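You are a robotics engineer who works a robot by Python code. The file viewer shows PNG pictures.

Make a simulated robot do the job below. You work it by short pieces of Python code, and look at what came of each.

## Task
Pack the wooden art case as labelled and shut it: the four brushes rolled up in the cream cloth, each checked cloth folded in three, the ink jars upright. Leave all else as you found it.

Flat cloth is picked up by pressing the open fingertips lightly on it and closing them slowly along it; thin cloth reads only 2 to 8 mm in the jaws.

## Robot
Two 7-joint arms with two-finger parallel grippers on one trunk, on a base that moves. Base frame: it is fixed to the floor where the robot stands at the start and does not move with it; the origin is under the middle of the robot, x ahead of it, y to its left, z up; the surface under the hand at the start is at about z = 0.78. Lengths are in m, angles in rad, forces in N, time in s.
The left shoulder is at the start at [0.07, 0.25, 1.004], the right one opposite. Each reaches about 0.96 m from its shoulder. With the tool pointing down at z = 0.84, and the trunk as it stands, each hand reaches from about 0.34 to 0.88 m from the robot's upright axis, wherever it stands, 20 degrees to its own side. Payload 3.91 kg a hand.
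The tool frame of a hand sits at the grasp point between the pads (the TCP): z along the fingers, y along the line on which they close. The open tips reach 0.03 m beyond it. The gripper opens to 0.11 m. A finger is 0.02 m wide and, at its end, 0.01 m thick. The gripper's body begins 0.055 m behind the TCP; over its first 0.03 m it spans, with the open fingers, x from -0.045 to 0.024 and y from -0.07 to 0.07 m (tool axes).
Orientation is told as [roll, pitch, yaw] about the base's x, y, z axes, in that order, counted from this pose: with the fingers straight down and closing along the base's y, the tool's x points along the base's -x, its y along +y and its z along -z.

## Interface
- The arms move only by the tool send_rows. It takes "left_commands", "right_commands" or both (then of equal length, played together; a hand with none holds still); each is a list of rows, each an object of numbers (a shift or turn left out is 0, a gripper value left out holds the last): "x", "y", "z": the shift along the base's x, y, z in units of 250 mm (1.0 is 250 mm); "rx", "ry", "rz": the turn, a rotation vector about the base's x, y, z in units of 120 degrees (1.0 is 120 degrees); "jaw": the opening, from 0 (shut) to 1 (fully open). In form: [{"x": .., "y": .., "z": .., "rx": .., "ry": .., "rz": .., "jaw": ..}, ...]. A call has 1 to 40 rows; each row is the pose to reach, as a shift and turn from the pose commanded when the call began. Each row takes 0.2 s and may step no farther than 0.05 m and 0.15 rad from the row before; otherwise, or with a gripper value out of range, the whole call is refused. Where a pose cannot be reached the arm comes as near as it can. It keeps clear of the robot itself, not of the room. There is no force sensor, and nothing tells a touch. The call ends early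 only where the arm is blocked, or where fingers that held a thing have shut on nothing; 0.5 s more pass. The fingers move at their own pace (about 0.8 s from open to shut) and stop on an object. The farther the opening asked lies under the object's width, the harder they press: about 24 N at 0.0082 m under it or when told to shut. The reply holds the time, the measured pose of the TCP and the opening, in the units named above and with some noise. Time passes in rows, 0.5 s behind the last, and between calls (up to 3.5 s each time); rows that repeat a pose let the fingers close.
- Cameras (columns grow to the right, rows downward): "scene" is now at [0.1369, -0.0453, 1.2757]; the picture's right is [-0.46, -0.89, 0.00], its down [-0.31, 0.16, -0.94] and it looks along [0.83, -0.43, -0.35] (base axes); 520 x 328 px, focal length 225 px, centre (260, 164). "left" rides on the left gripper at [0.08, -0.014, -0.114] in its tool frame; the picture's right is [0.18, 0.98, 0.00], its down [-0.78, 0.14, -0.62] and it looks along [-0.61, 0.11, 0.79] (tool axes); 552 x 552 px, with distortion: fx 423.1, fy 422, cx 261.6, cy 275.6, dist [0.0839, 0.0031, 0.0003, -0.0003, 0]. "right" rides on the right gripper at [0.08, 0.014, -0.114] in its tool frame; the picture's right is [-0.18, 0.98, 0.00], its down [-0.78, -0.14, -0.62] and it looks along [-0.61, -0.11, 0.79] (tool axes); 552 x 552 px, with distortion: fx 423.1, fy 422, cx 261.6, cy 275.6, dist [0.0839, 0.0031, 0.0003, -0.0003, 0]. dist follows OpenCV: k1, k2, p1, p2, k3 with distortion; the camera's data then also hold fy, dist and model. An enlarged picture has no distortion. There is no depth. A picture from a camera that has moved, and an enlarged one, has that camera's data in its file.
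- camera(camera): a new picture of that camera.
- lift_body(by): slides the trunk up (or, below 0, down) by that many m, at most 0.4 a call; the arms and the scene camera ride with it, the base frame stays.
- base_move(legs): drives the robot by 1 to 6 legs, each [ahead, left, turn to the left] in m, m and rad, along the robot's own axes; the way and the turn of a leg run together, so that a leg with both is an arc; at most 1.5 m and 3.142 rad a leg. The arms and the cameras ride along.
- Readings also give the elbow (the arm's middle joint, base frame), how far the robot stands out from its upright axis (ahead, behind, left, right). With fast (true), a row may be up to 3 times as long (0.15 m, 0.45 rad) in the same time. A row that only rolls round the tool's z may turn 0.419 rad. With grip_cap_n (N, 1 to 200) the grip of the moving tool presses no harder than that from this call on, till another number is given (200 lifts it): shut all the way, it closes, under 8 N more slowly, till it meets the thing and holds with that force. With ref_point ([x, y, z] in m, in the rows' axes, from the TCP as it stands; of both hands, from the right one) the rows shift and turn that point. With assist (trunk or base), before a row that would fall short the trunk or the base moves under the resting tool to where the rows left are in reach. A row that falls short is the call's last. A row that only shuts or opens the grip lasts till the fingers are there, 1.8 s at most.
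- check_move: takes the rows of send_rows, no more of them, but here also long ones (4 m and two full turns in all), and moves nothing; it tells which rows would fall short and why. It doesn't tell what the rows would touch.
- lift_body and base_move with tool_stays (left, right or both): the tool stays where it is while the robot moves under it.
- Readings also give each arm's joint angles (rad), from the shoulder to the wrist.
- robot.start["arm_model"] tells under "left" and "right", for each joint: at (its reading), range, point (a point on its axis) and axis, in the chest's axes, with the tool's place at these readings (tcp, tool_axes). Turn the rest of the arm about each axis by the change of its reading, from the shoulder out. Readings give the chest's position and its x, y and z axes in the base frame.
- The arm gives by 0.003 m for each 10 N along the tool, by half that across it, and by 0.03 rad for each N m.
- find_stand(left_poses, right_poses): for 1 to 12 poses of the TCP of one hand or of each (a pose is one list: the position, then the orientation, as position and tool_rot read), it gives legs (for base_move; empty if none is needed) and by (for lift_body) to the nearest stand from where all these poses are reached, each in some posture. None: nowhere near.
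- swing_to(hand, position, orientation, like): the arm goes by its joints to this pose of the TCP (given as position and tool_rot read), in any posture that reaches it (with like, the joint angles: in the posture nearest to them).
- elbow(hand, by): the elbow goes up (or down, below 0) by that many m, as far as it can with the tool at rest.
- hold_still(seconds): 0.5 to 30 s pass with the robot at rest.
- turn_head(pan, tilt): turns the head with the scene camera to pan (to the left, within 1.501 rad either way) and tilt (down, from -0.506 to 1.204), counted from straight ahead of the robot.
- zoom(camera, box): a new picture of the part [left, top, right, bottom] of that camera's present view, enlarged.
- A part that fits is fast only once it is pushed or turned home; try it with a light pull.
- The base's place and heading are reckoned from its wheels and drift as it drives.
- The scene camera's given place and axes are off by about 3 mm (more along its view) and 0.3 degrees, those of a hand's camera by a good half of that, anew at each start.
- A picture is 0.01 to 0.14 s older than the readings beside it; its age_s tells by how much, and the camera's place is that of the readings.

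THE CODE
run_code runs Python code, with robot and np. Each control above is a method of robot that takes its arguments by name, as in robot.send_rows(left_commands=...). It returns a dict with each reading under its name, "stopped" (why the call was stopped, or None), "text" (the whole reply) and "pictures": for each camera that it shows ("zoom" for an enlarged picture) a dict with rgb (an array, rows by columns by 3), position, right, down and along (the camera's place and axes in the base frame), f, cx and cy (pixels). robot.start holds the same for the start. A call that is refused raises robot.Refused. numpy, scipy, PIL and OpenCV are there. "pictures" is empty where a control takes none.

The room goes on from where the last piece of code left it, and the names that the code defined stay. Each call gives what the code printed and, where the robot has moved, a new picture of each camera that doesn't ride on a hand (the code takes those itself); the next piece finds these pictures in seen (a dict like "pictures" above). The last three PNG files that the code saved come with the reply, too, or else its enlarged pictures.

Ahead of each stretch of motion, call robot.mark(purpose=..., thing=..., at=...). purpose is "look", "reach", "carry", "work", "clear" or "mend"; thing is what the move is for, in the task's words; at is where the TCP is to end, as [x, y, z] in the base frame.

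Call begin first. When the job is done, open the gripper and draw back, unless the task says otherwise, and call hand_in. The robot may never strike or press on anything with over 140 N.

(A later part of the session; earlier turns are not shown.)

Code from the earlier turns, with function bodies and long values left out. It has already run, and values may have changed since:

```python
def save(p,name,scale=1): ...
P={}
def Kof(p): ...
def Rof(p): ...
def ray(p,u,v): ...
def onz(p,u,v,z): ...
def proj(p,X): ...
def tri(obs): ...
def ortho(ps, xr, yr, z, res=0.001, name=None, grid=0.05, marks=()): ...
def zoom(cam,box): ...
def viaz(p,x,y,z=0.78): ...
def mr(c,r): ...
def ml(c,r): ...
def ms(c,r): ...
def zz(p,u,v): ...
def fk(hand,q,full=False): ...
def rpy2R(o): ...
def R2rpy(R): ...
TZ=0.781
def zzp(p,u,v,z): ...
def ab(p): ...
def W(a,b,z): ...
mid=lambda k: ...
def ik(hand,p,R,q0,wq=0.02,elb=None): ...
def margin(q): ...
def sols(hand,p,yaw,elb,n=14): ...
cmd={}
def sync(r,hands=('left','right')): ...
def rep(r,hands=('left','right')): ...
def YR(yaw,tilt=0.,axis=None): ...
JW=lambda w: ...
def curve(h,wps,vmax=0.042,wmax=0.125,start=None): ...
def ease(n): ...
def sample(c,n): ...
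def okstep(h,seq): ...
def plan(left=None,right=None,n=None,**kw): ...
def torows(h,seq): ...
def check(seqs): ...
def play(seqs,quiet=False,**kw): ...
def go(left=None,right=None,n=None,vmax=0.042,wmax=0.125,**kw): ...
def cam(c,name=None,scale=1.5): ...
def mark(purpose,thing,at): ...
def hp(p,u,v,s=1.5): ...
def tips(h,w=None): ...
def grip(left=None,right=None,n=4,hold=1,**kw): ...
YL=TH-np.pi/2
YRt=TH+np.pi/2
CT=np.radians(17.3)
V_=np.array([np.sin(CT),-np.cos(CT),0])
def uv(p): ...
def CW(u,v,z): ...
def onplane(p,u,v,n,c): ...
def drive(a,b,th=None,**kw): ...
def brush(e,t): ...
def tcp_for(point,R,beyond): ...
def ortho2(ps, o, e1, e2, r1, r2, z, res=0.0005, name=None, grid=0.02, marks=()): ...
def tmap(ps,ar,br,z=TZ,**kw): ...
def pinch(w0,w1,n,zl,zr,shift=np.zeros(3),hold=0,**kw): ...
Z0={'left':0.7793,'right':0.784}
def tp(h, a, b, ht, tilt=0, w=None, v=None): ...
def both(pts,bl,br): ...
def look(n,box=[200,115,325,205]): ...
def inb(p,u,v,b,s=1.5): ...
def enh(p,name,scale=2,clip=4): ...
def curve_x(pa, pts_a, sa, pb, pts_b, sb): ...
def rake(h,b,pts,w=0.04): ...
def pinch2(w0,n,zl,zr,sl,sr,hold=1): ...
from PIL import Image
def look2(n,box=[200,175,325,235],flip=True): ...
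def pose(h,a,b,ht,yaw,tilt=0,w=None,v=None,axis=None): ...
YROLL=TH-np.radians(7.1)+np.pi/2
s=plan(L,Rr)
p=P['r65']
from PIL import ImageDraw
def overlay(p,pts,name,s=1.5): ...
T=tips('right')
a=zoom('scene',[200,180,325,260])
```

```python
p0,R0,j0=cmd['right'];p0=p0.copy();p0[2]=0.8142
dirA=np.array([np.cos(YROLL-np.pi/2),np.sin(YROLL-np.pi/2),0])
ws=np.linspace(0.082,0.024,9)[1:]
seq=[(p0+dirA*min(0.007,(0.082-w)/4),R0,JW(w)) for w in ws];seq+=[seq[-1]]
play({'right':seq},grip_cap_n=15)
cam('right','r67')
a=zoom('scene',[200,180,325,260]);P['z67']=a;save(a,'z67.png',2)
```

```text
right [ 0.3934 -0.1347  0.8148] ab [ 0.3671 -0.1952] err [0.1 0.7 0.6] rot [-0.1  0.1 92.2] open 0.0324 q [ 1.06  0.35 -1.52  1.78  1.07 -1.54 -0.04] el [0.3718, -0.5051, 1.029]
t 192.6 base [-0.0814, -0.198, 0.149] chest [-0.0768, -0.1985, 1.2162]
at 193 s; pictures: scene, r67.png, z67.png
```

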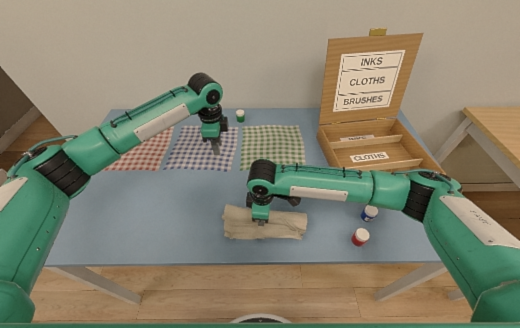

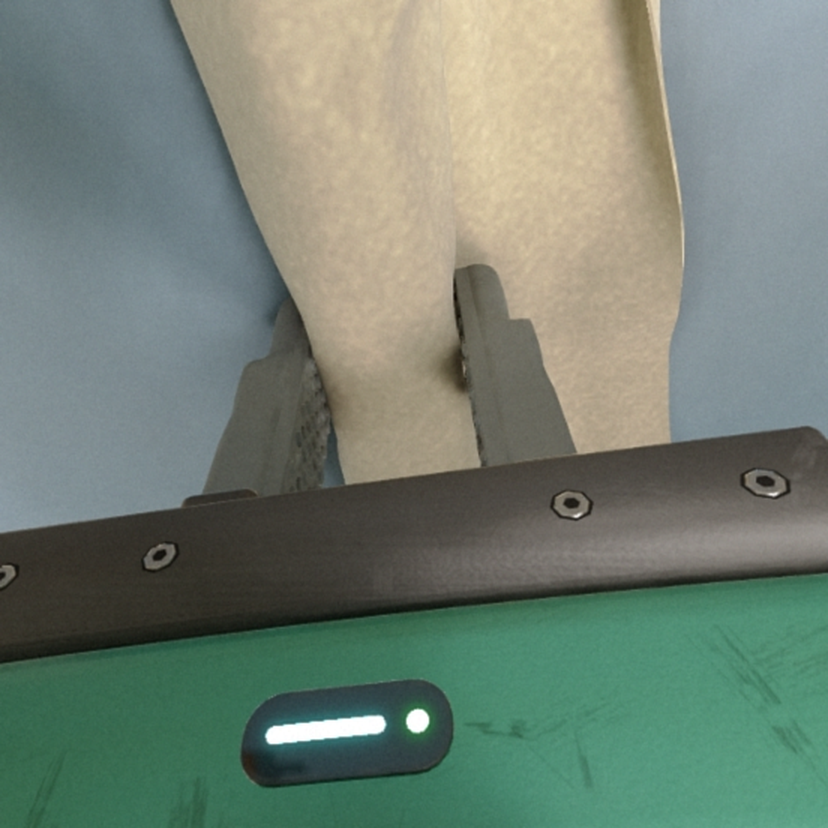

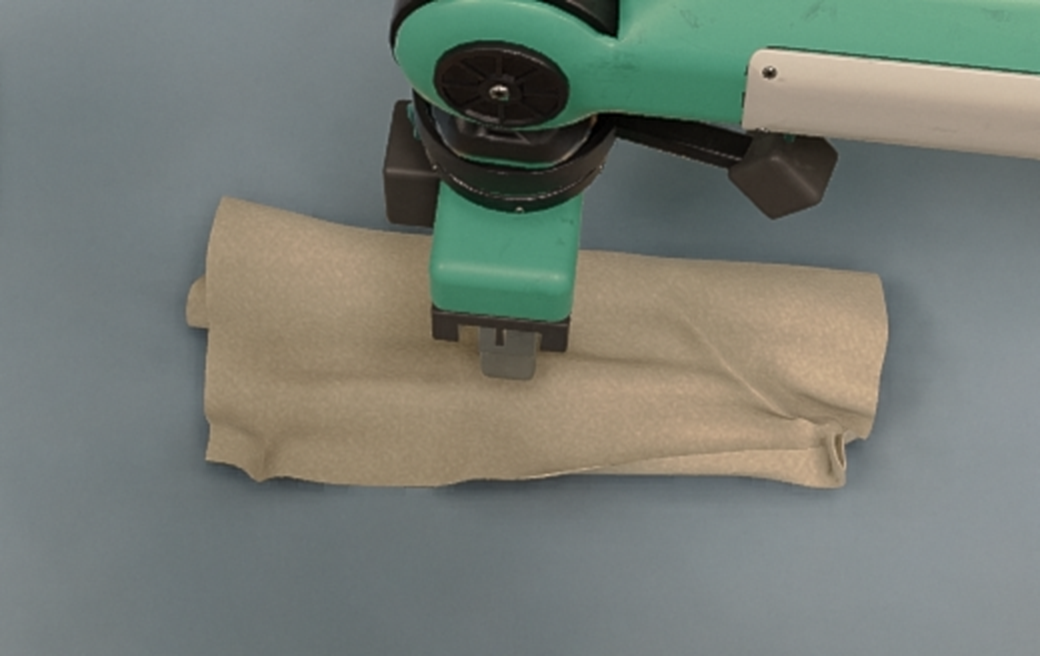

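```python
mark('carry','brush roll',CW(0.048,0.1715,0.822))
go(right=[pose('right',0.364,-0.195,0.03,YROLL,0,0.0,0.015),pose('right',0.385,-0.215,0.10,YROLL+0.03,0,0.0,0.03)])
cam('right','r68');cam('left','l68')
a=zoom('scene',[200,170,345,260]);P['z68']=a;save(a,'z68.png',2)
```

```text
right [ 0.4144 -0.1507  0.9149] ab [ 0.3853 -0.2143] err [0.2 0.7 0.9] rot [ 0.000e+00 -1.000e-01 -1.743e+02] open 0.0324 q [ 1.36  0.41 -1.62  1.87  1.35 -1.5  -1.62] el [0.409, -0.5211, 1.1388]
t 197.9 base [-0.0814, -0.198, 0.149] chest [-0.0766, -0.1986, 1.2167]
at 199 s; pictures: scene, r68.png, l68.png, z68.png
```

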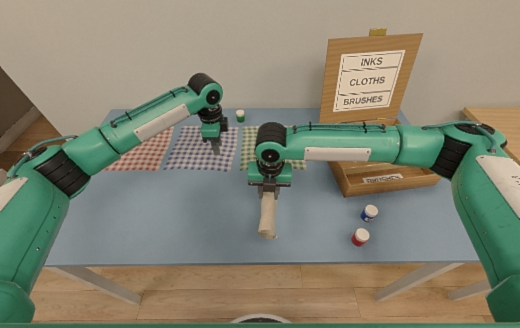

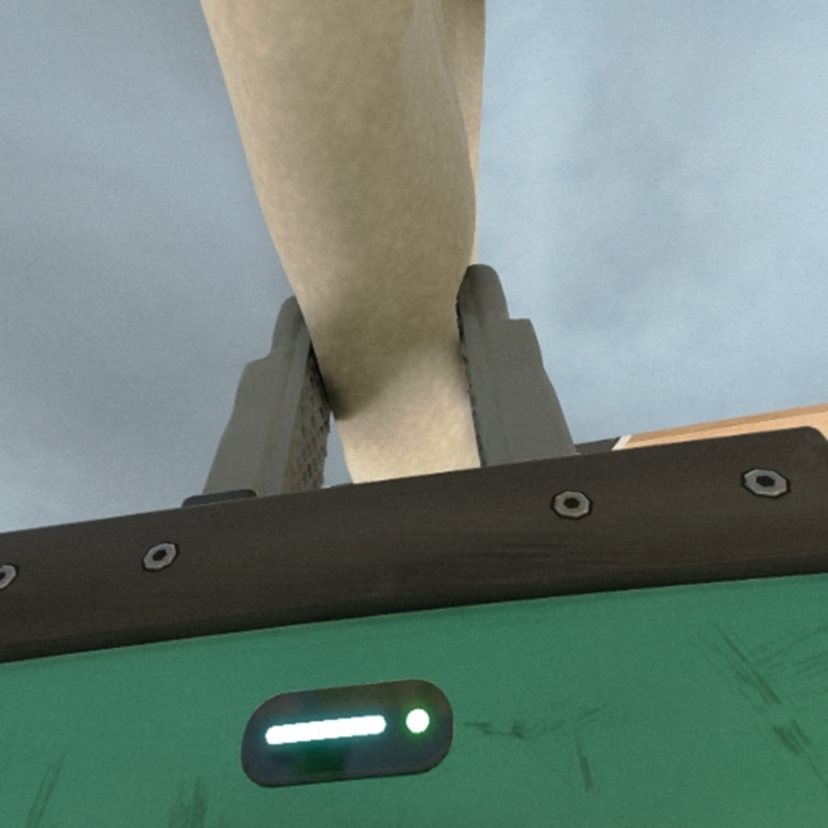

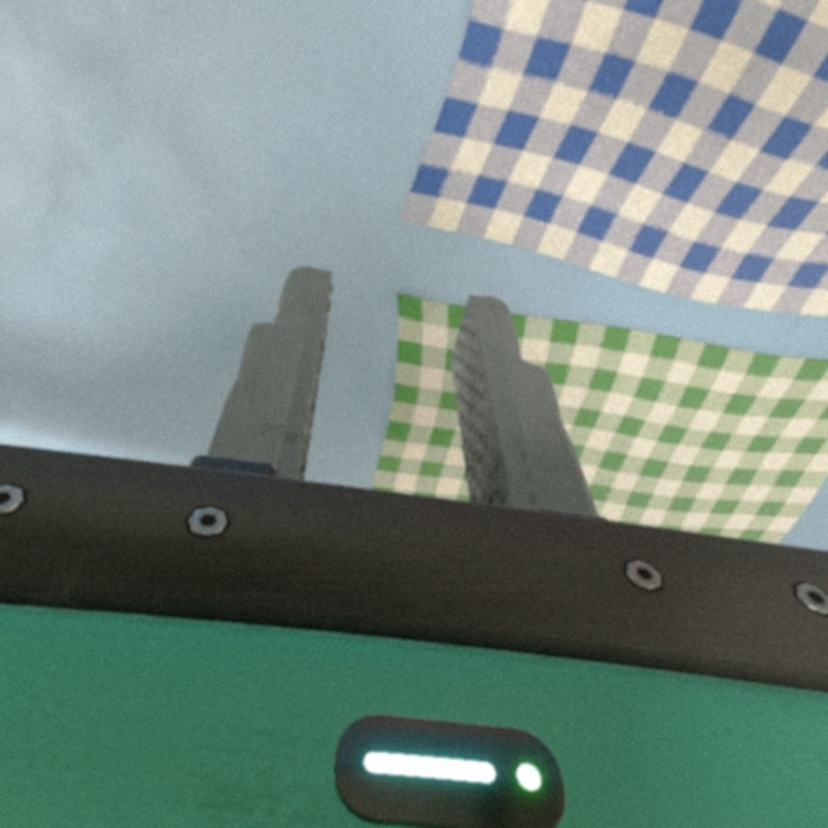

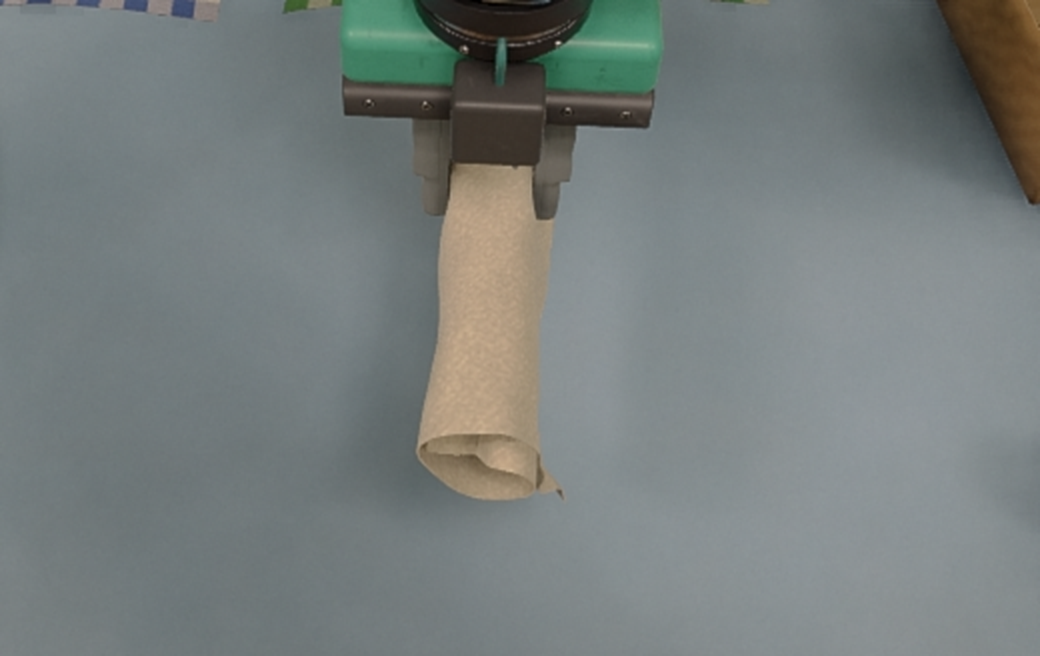

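```python
R0=np.diag([-1.,1.,-1.])
import types
G=globals();used={}
def names(co):
    s_=set(co.co_names)
    for k in co.co_consts:
        if isinstance(k,types.CodeType): s_|=names(k)
    return s_
for k,f in list(G.items()):
    if isinstance(f,types.FunctionType) and f.__globals__ is G:
        for n_ in names(f.__code__):
            if n_ in G and not isinstance(G[n_],(types.FunctionType,types.ModuleType,type)): used.setdefault(n_,[]).append(k)
for k,v in used.items(): print(k,type(G[k]).__name__,v, np.round(G[k],4) if isinstance(G[k],(float,np.ndarray)) and np.size(G[k])<10 else '')
print(np.round(np.degrees(R2rpy(cmd['right'][1])),1))
```

```text
full dict ['ortho'] 
robot Robot ['zoom', 'check', 'play', 'cam', 'mark', 'drive'] 
r0 dict ['mr'] 
l0 dict ['ml'] 
s1 dict ['ms'] 
AM dict ['fk'] 
T ndarray ['fk', 'R2rpy', 'ik', 'curve', 'okstep', 'torows'] 
R0 ndarray ['rpy2R', 'R2rpy'] [[-1.  0.  0.]
 [ 0.  1.  0.]
 [ 0.  0. -1.]]
B_ ndarray ['ab', 'W', 'pose', 'tp', 'tmap', 'inb', 'curve_x'] [-0.1582  0.9874  0.    ]
A_ ndarray ['ab', 'W', 'tmap', 'inb', 'curve_x'] [0.9874 0.1582 0.    ]
Z_ ndarray ['W', 'CW', 'ortho2'] [0. 0. 1.]
Z0 dict ['pose', 'tp'] 
BR dict ['mid'] 
RNG ndarray ['ik', 'margin', 'sols'] 
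x int ['ik'] 
rng Generator ['sols'] 
cmd dict ['sync', 'rep', 'curve', 'okstep', 'torows', 'play', 'grip', 'pinch', 'opening_about', 'pinch2'] 
last dict ['rep', 'play', 'tips', 'drive'] 
P dict ['cam', 'look', 'look2'] 
YAW dict ['tp'] 
V_ ndarray ['uv', 'CW'] [ 0.2974 -0.9548  0.    ]
U_ ndarray ['uv', 'CW'] [0.9548 0.2974 0.    ]
C0 ndarray ['uv', 'CW'] [ 0.515  -0.4005  0.    ]
TH float64 ['drive'] 0.1588
[   0.     0.  -174.3]
at 199 s; pictures: none, as the robot has not moved
```

```python
def case_lines():
    Ls=[]
    def rect(u0,u1,v0,v1,z):
        c=[CW(u0,v0,z),CW(u1,v0,z),CW(u1,v1,z),CW(u0,v1,z)]
        for i in range(4): Ls.append((c[i],c[(i+1)%4]))
    rect(0,0.309,0,0.343,0.847);rect(0.008,0.301,0.008,0.335,0.847)
    Ls.append((CW(0,0,0.781),CW(0,0.343,0.781)));Ls.append((CW(0,0,0.781),CW(0.309,0,0.781)))
    rect(0.091,0.096,0.008,0.335,0.823);rect(0.227,0.232,0.008,0.335,0.823)
    return Ls
def draw_lines(p,Ls,name,s=2,col=(255,0,0)):
    im=Image.fromarray(p['rgb']).resize((int(p['rgb'].shape[1]*s),int(p['rgb'].shape[0]*s)),Image.LANCZOS);d=ImageDraw.Draw(im)
    for a_,b_ in Ls:
        q=proj(p,np.linspace(a_,b_,41));q=(q+0.5)*s-0.5
        for i in range(0,40,2):
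            if q[i,0]>-5e3 and q[i+1,0]>-5e3 and np.abs(q[i:i+2]).max()<3000: d.line([tuple(q[i]),tuple(q[i+1])],fill=col,width=1)
    im.save(name)
zc=zoom('scene',[315,115,455,205]);P['zc69']=zc
draw_lines(zc,case_lines(),'zc69.png')
```

```text
at 199 s; pictures: zc69.png
```

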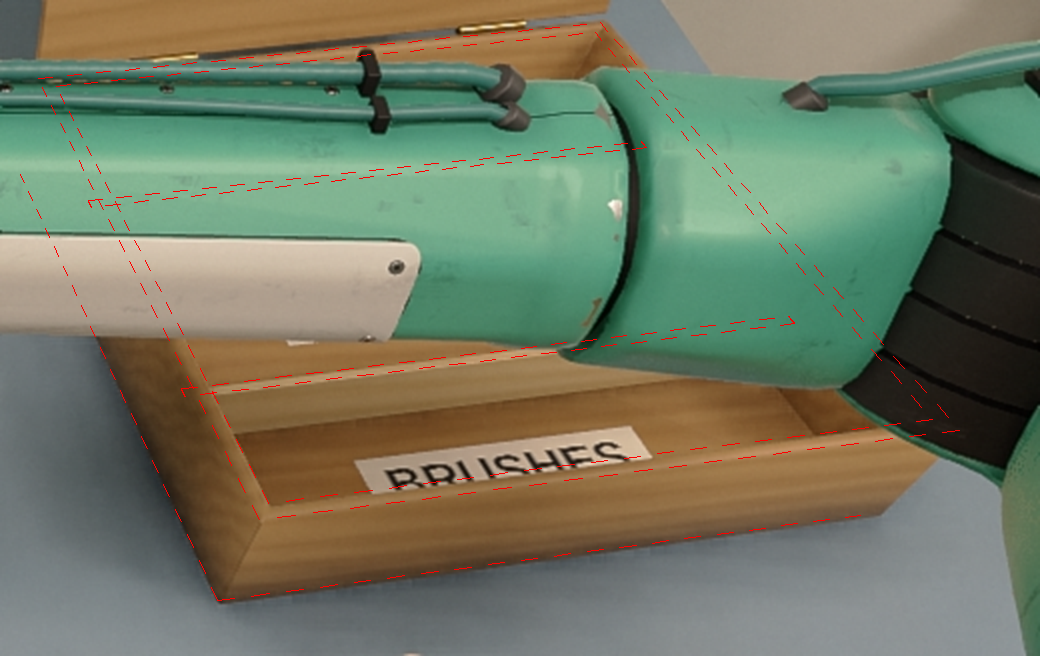

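```python
YC=CT+np.pi/2
def cpose(h,u,v,z,yaw,tilt=0,w=None,vv=None):
    # tips at (u,v,z true); tilt>0: hand leans toward the robot
    R=YR(yaw,np.radians(-tilt),-V_)
    p=CW(u,v,z+(Z0[h]-TZ))-0.03*R[:,2]
    return (p,R,w) if vv is None else (p,R,w,vv)
q1=cpose('right',0.0,-0.06,0.935,np.radians(150))
q2=cpose('right',0.092,0.11,0.93,np.radians(112))
q3=cpose('right',0.105,0.1715,0.895,YC)
s=plan(right=[q1,q2,q3],vmax=0.035,wmax=0.1);check(s)
for p_,R_,j_ in s['right']: print(uv(p_+0.03*R_[:,2]),round(np.degrees(R2rpy(R_)[2])))
```

```text
16 rows: every row is in reach
[-0.0227 -0.2523  0.8895] -177
[-0.0227 -0.2218  0.9003] 178
[-0.021  -0.1846  0.9129] 172
[-0.0177 -0.1488  0.9236] 166
[-0.0126 -0.1147  0.9319] 160
[-0.0059 -0.0823  0.9368] 154
[ 0.0025 -0.0521  0.938 ] 148
[ 0.0147 -0.024   0.9378] 142
[0.0301 0.0026 0.9375] 135
[0.0472 0.0284 0.9368] 128
[0.0642 0.0542 0.9359] 122
[0.0796 0.0808 0.9347] 116
[0.0916 0.1087 0.9331] 112
[0.0995 0.1392 0.9209] 109
[0.1035 0.1617 0.9049] 108
[0.105  0.1715 0.898 ] 107
at 199 s; pictures: scene
```

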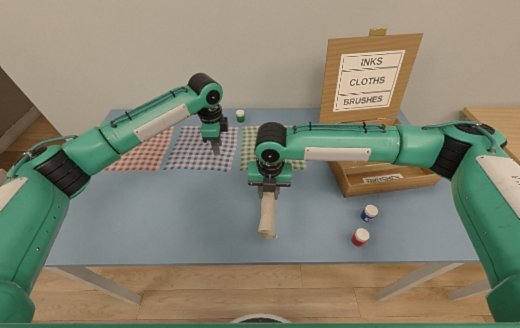

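```python
mark('carry','brush roll',CW(0.048,0.1715,0.822))
play(s)
p=cam('right');P['r70']=p;draw_lines(p,case_lines(),'r70.png',1.5)
zc=zoom('scene',[315,115,455,205]);P['zc70']=zc
draw_lines(zc,case_lines(),'zc70.png')
```

```text
right [ 0.6666 -0.5328  0.9292] ab [ 0.5739 -0.6315] err [0.4 0.2 1.2] rot [1.000e-01 3.000e-01 1.073e+02] open 0.0324 q [ 1.38  0.89 -1.5   1.24  1.48 -1.45 -1.37] el [0.3301, -0.691, 1.168]
t 203.2 base [-0.0814, -0.198, 0.149] chest [-0.0762, -0.2002, 1.2169]
at 204 s; pictures: scene, r70.png, zc70.png
```

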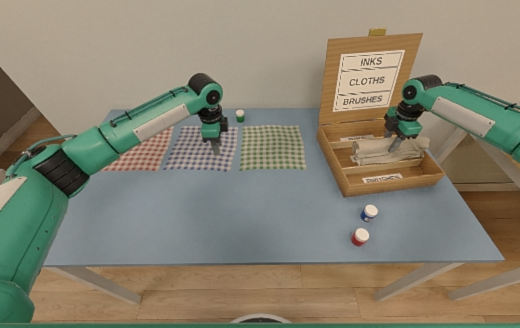

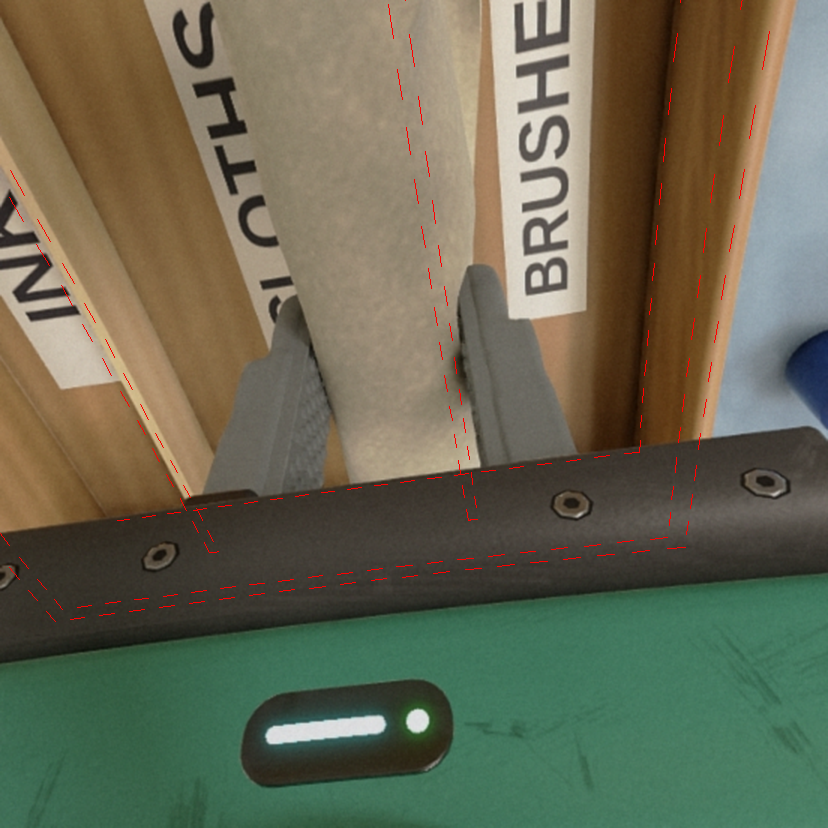

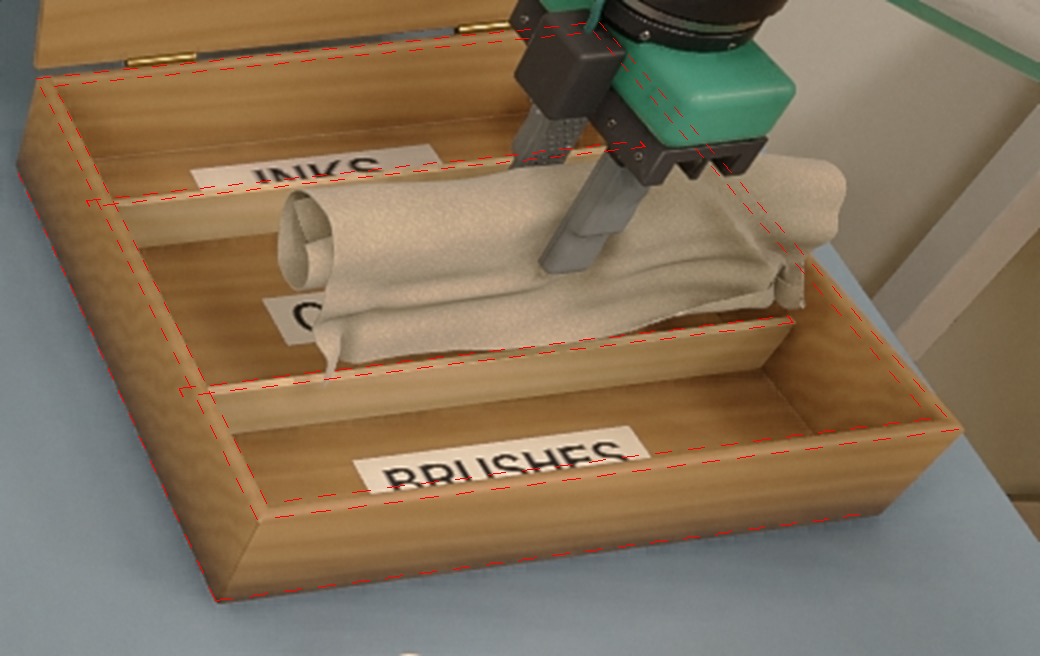

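```python
wp=[(0.123,0.885,0.015),(0.130,0.862,0.02),(0.120,0.838,0.02),(0.09,0.832,0.02),(0.06,0.829,0.018),(0.049,0.816,0.012)]
s=plan(right=[cpose('right',u,0.1715,z,YC,0,None,v) for u,z,v in wp]);check(s)
for p_,R_,j_ in s['right']: print(uv(p_+0.03*R_[:,2]-[0,0,0.003]))
play(s)
p=cam('right');P['r71']=p;draw_lines(p,case_lines(),'r71.png',1.5)
zc=zoom('scene',[335,140,455,205]);P['zc71']=zc;save(zc,'zc71.png',2)
```

```text
10 rows: every row is in reach
[0.1117 0.1715 0.8936]
[0.1219 0.1715 0.8864]
[0.1294 0.1715 0.868 ]
[0.1259 0.1715 0.8461]
[0.1125 0.1715 0.8354]
[0.0903 0.1715 0.832 ]
[0.0698 0.1715 0.8304]
[0.0561 0.1715 0.827 ]
[0.0504 0.1715 0.8198]
[0.049  0.1715 0.816 ]
right [ 0.6122 -0.5495  0.8505] ab [ 0.5176 -0.6394] err [-0.6  0.2  1.5] rot [ -0.3   0.2 107.3] open 0.0324 q [ 1.26  0.99 -1.56  1.39  1.44 -1.29 -1.31] el [0.2961, -0.7229, 1.1461]
t 206.0 base [-0.0814, -0.198, 0.149] chest [-0.0765, -0.2004, 1.2164]
at 206 s; pictures: scene, r71.png, zc71.png
```

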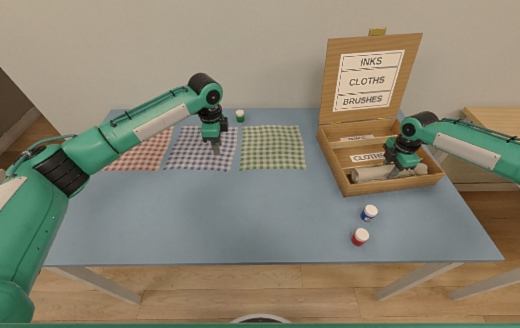

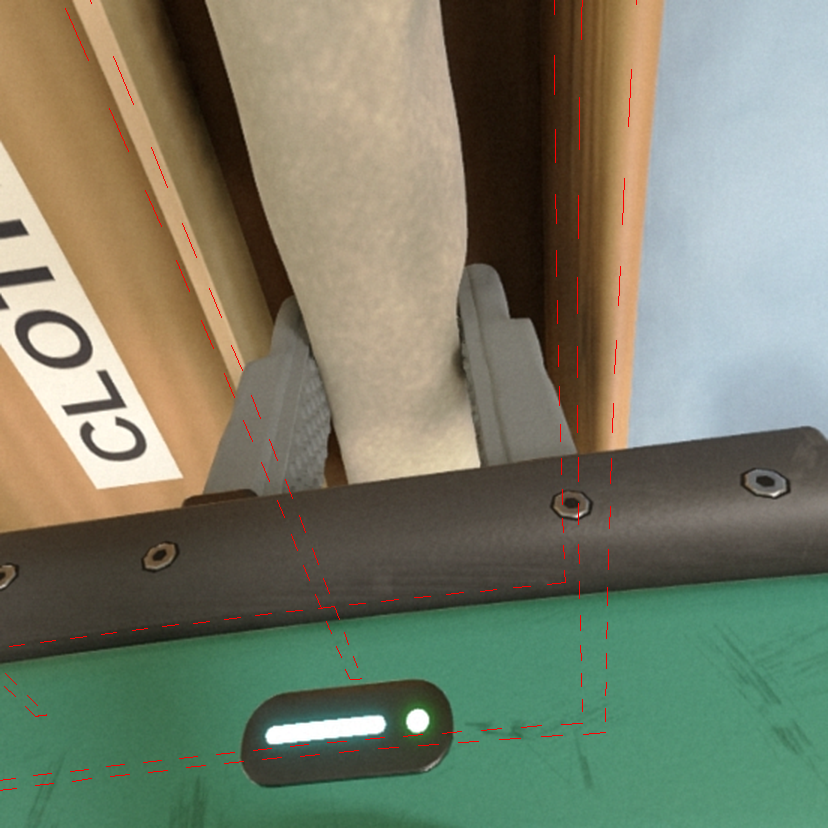

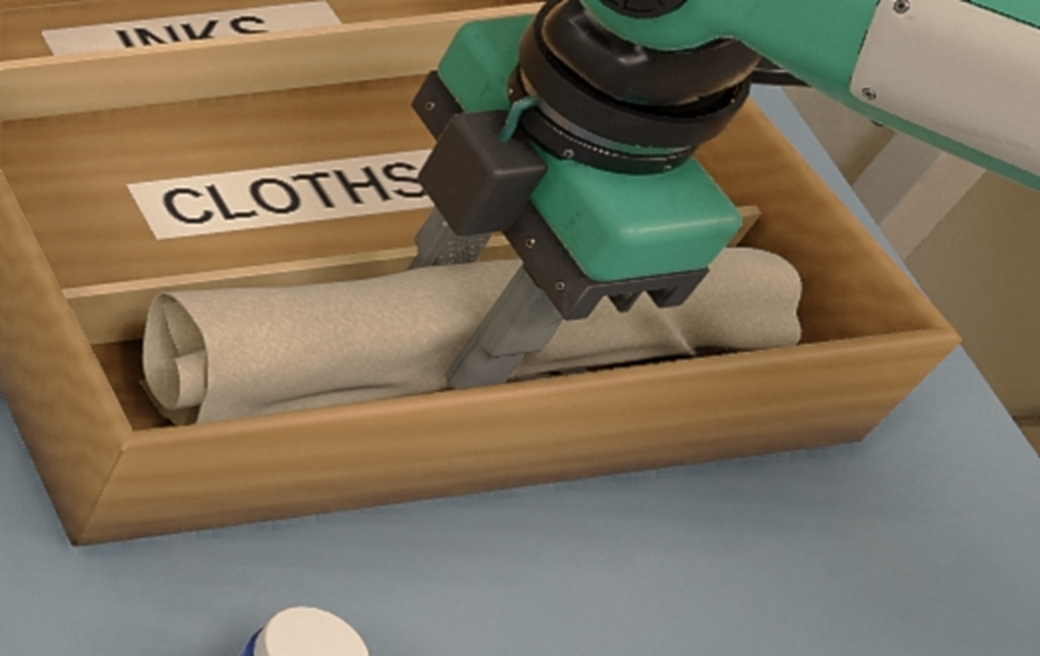

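```python
go(right=[cpose('right',0.0475,0.1715,0.800,YC,0,None,0.012),cpose('right',0.0475,0.1715,0.790,YC,0,None,0.007)])
mark('clear','brush roll',CW(0.0475,0.1715,0.93))
p_,R_,_=cmd['right'];play({'right':[(p_,R_,JW(w)) for w in (0.036,0.042,0.047,0.047)]})
cam('right','r72')
zc=zoom('scene',[335,140,455,205]);P['zc72']=zc;save(zc,'zc72.png',2)
```

```text
right [ 0.6113 -0.5493  0.8244] ab [ 0.5167 -0.6391] err [-0.1  0.8  1.4] rot [-2.000e-01  1.000e-01  1.073e+02] open 0.0324 q [ 1.22  0.97 -1.56  1.36  1.43 -1.25 -1.31] el [0.298, -0.7179, 1.1343]
t 207.0 base [-0.0814, -0.198, 0.149] chest [-0.0766, -0.2004, 1.2165]
right [ 0.6114 -0.5496  0.824 ] ab [ 0.5168 -0.6394] err [0.  0.5 1. ] rot [ 0.000e+00 -1.000e-01  1.074e+02] open 0.0474 q [ 1.22  0.97 -1.56  1.35  1.43 -1.25 -1.32] el [0.298, -0.7179, 1.1343]
t 208.3 base [-0.0814, -0.198, 0.149] chest [-0.0766, -0.2003, 1.2164]
at 208 s; pictures: scene, r72.png, zc72.png
```

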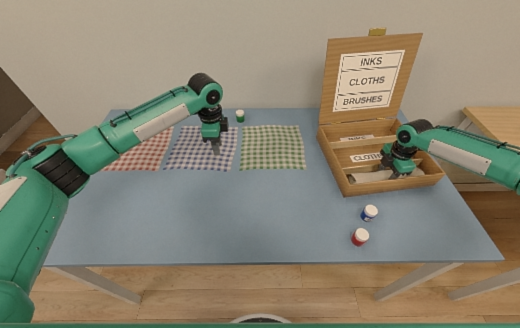

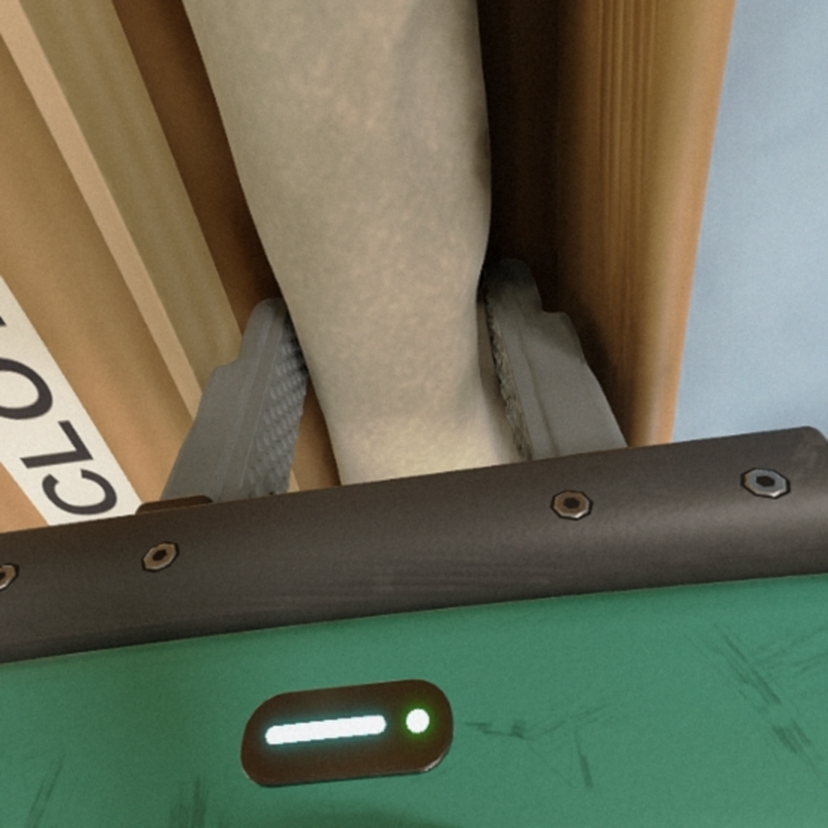

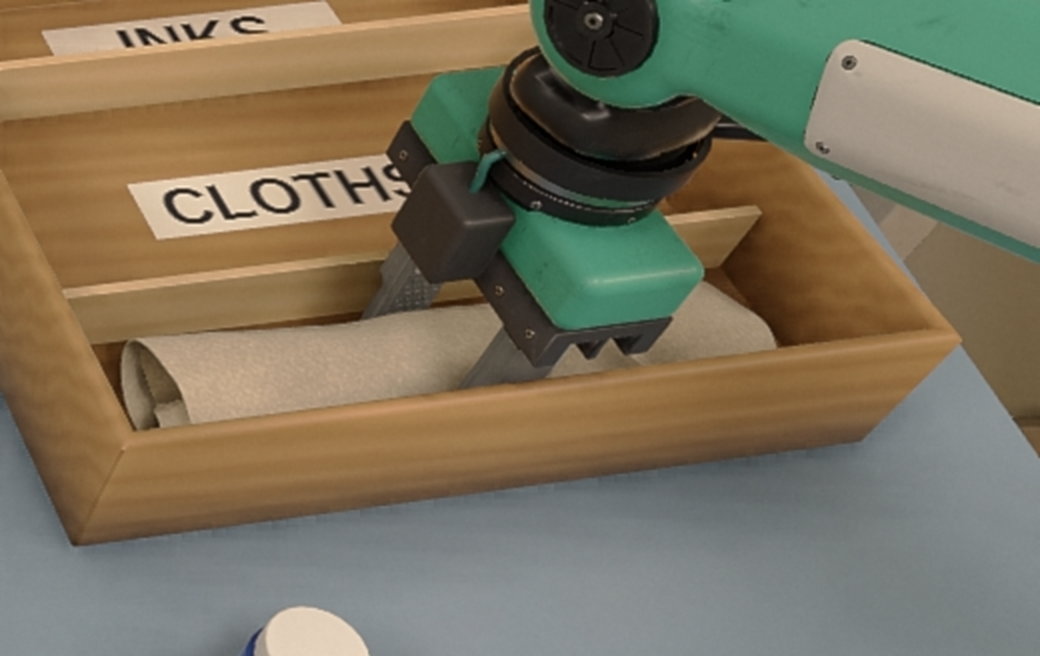

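```python
Rr=[cpose('right',0.0475,0.1715,0.83,YC,0,0.047,0.02),cpose('right',0.052,0.16,0.885,YC,0,0.047),cpose('right',0.13,0.03,0.905,YC-0.05,0,0.04),pose('right',0.652,-0.347,0.09,YRt,0,0.034)]
L=[pose('left',0.652,-0.127,0.09,YL,0,0.034)]
s=plan(L,Rr);check(s)
mark('reach','green checked cloth',pose('right',0.652,-0.347,0.0,YRt)[0])
play(s)
zc=zoom('scene',[335,140,455,205]);P['zc73']=zc;save(zc,'zc73.png',2)
cam('left','l73');cam('right','r73')
```

```text
13 rows: every row is in reach
left [ 0.6647 -0.0219  0.8989] ab [ 0.6529 -0.1268] err [ 0.8  0.4 -0.4] rot [  0.1  -0.5 -81.1] open 0.0324 q [ 1.27  0.11 -1.26  0.81  1.17 -1.55 -0.92] el [0.325, 0.1402, 1.1049]
right [ 0.6987 -0.2387  0.9052] ab [ 0.6522 -0.3462] err [0.  0.8 1.2] rot [-0.1  0.  99.3] open 0.0343 q [ 1.39  0.31 -1.53  0.93  1.44 -1.44 -0.96] el [0.4171, -0.4819, 1.1468]
t 211.7 base [-0.0814, -0.198, 0.149] chest [-0.0756, -0.1995, 1.217]
at 212 s; pictures: scene, zc73.png, l73.png, r73.png
```

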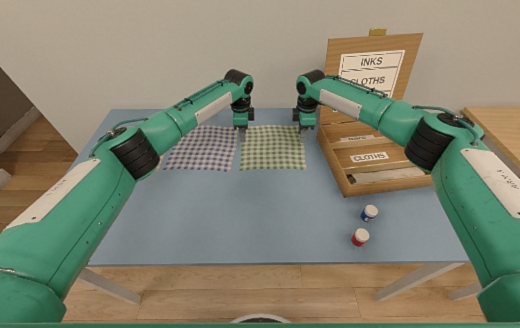

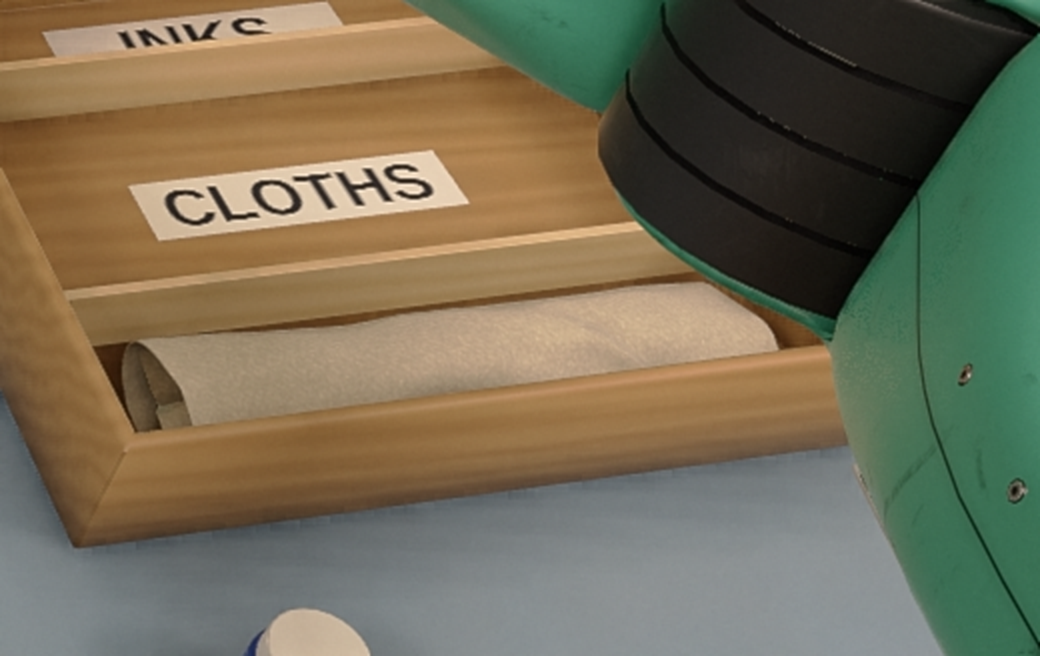

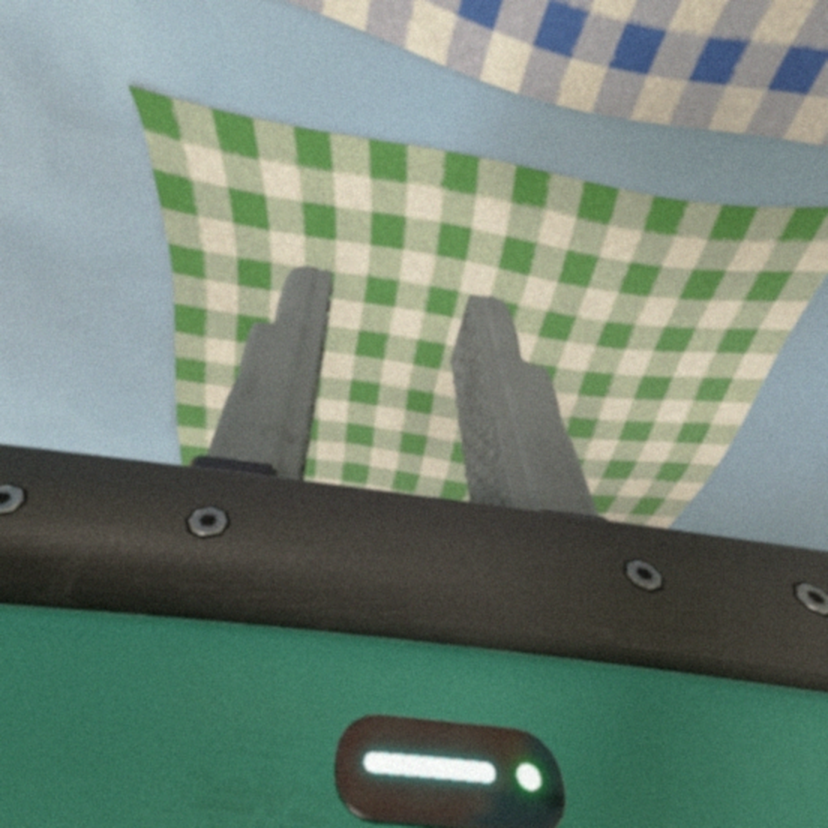

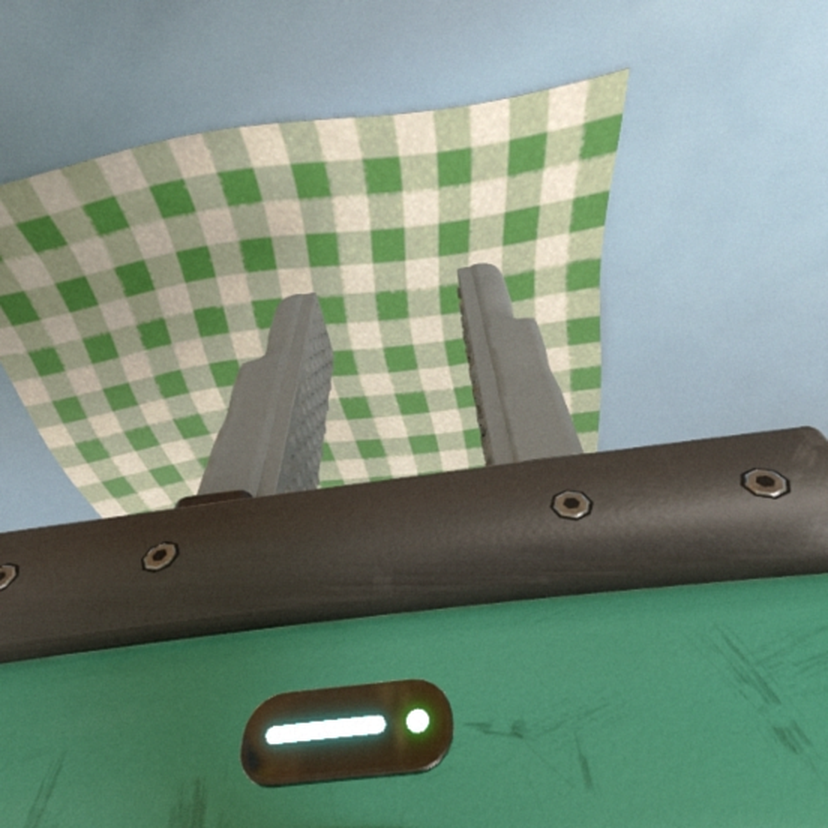

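```python
zc_=TZ+0.001
gl=onz(*hp(P['l73'],384,198),Z0['left']+0.001);gr=onz(*hp(P['r73'],383,175),Z0['right']+0.001)
print(ab(gl),ab(gr),np.linalg.norm((gl-gr)[:2]))
print('left corner',ab(onz(*hp(P['l73'],130,86),Z0['left']+0.001)),'cell19',ab(onz(*hp(P['l73'],808,222),Z0['left']+0.001)),'cell1',ab(onz(*hp(P['l73'],155,112),Z0['left']+0.001)))
print('right corner',ab(onz(*hp(P['r73'],629,69),Z0['right']+0.001)),'cell17',ab(onz(*hp(P['r73'],42,233),Z0['right']+0.001)),'cell1',ab(onz(*hp(P['r73'],600,135),Z0['right']+0.001)))
zg=zoom('scene',[230,115,320,180]);P['zg73']=zg;save(zg,'zg73.png',2)
```

```text
[ 0.6495 -0.1292] [ 0.6545 -0.3532] 0.22401434776423362
left corner [ 0.5633 -0.1093] cell19 [ 0.8033 -0.1133] cell1 [ 0.5705 -0.1155]
right corner [ 0.5707 -0.3707] cell17 [ 0.7842 -0.3527] cell1 [ 0.5789 -0.3525]
at 212 s; pictures: zg73.png
```

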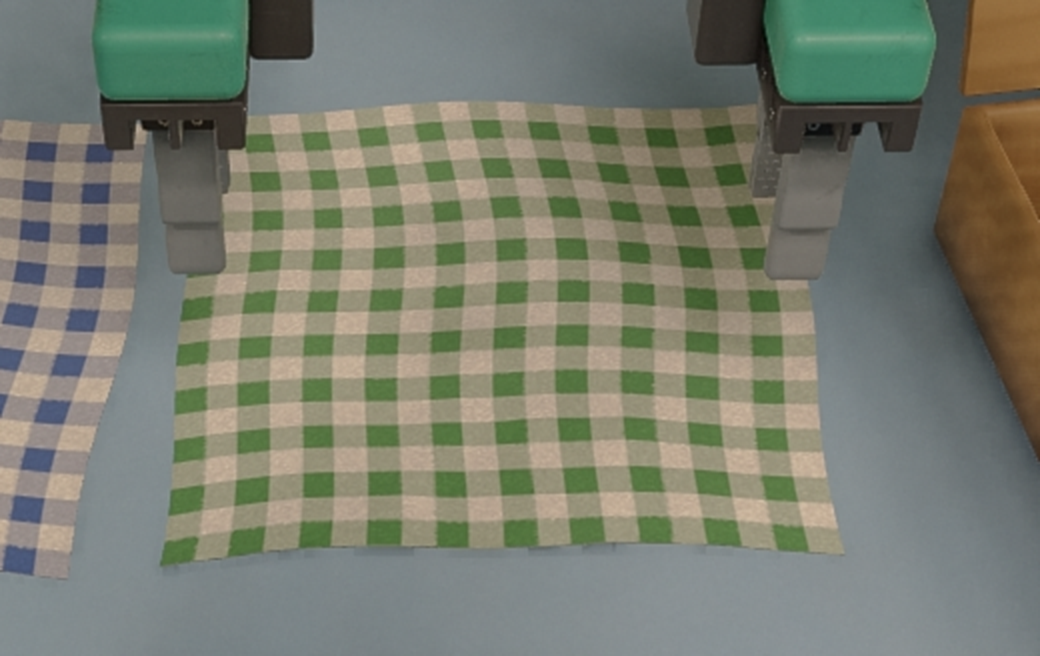

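```python
def at(pt,z,yaw,w=None,v=None):
    q=(np.array([pt[0],pt[1],z]),YR(yaw),w)
    return q if v is None else q+(v,)
mark('reach','green checked cloth',[gr[0],gr[1],0.811])
go(left=[at(gl,0.83,YL,0.033,0.03),at(gl,0.8078,YL,0.033,0.009)],right=[at(gr,0.833,YRt,0.033,0.03),at(gr,0.8108,YRt,0.033,0.009)],grip_cap_n=200)
cam('left','l74');cam('right','r74')
```

```text
left [ 0.6623 -0.025   0.8079] ab [ 0.65   -0.1294] err [ 0.5 -0.2  0.1] rot [  0.1  -0.5 -81. ] open 0.0324 q [ 1.18  0.03 -1.27  0.63  1.11 -1.4  -1.  ] el [0.318, 0.108, 1.0681]
right [ 0.7022 -0.2452  0.8158] ab [ 0.6546 -0.3532] err [0.1 0.  5. ] rot [-0.1  0.1 99.3] open 0.0306 q [ 1.26  0.25 -1.52  0.76  1.38 -1.33 -1.05] el [0.407, -0.457, 1.099]
t 213.5 base [-0.0814, -0.198, 0.149] chest [-0.0769, -0.1991, 1.2171]
at 214 s; pictures: scene, l74.png, r74.png
```

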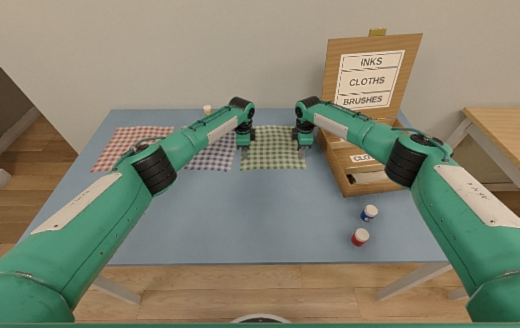

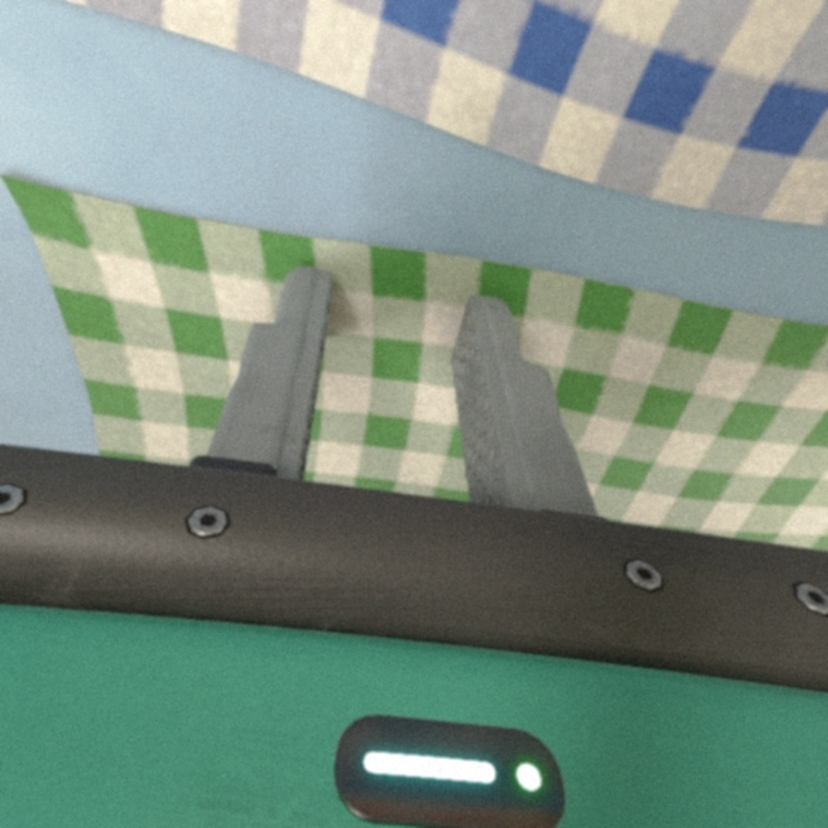

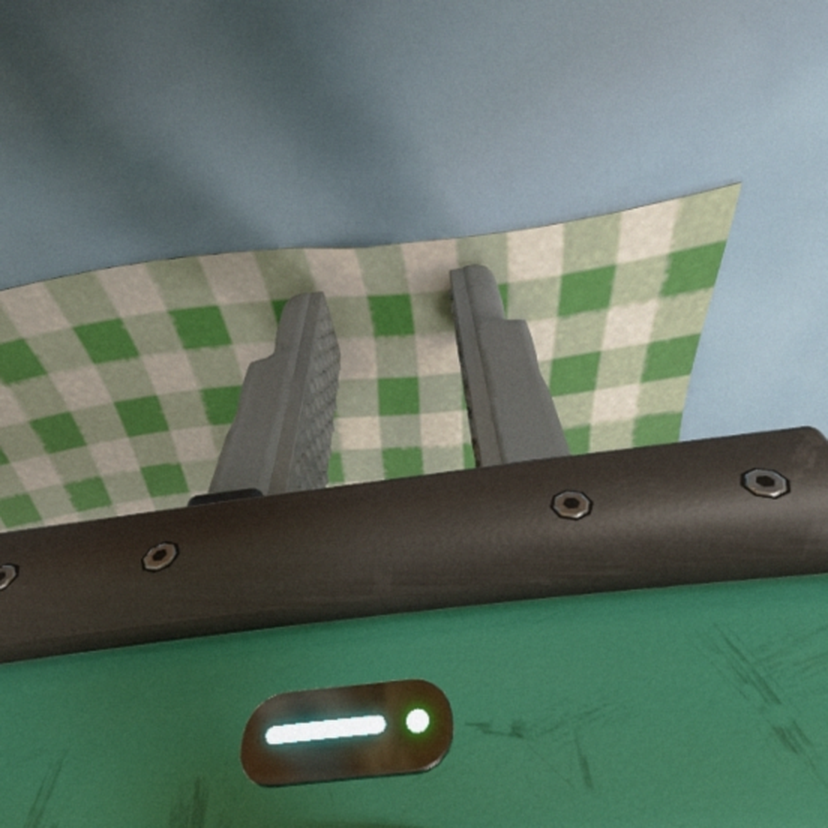

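```python
mark('work','green checked cloth',[gr[0],gr[1],0.812])
pinch(0.033,0.0,8,0.8045,0.8122,hold=1)
cam('left','l75');cam('right','r75')
zg=zoom('scene',[230,115,320,180]);P['zg75']=zg;save(zg,'zg75.png',2)
```

```text
left [ 0.663  -0.0259  0.8076] ab [ 0.6506 -0.1304] err [ 1.2 -1.1  3.1] rot [  0.1  -0.4 -81.1] open 0.0 q [ 1.18  0.03 -1.26  0.62  1.11 -1.4  -1.  ] el [0.318, 0.1051, 1.068]
right [ 0.7026 -0.2446  0.8159] ab [ 0.6551 -0.3526] err [0.5 0.6 3.7] rot [-0.2 -0.3 99.1] open 0.0018 q [ 1.27  0.25 -1.56  0.76  1.41 -1.32 -1.04] el [0.4079, -0.457, 1.1031]
t 217.2 base [-0.0814, -0.198, 0.149] chest [-0.0772, -0.1994, 1.2167]
at 217 s; pictures: scene, l75.png, r75.png, zg75.png
```

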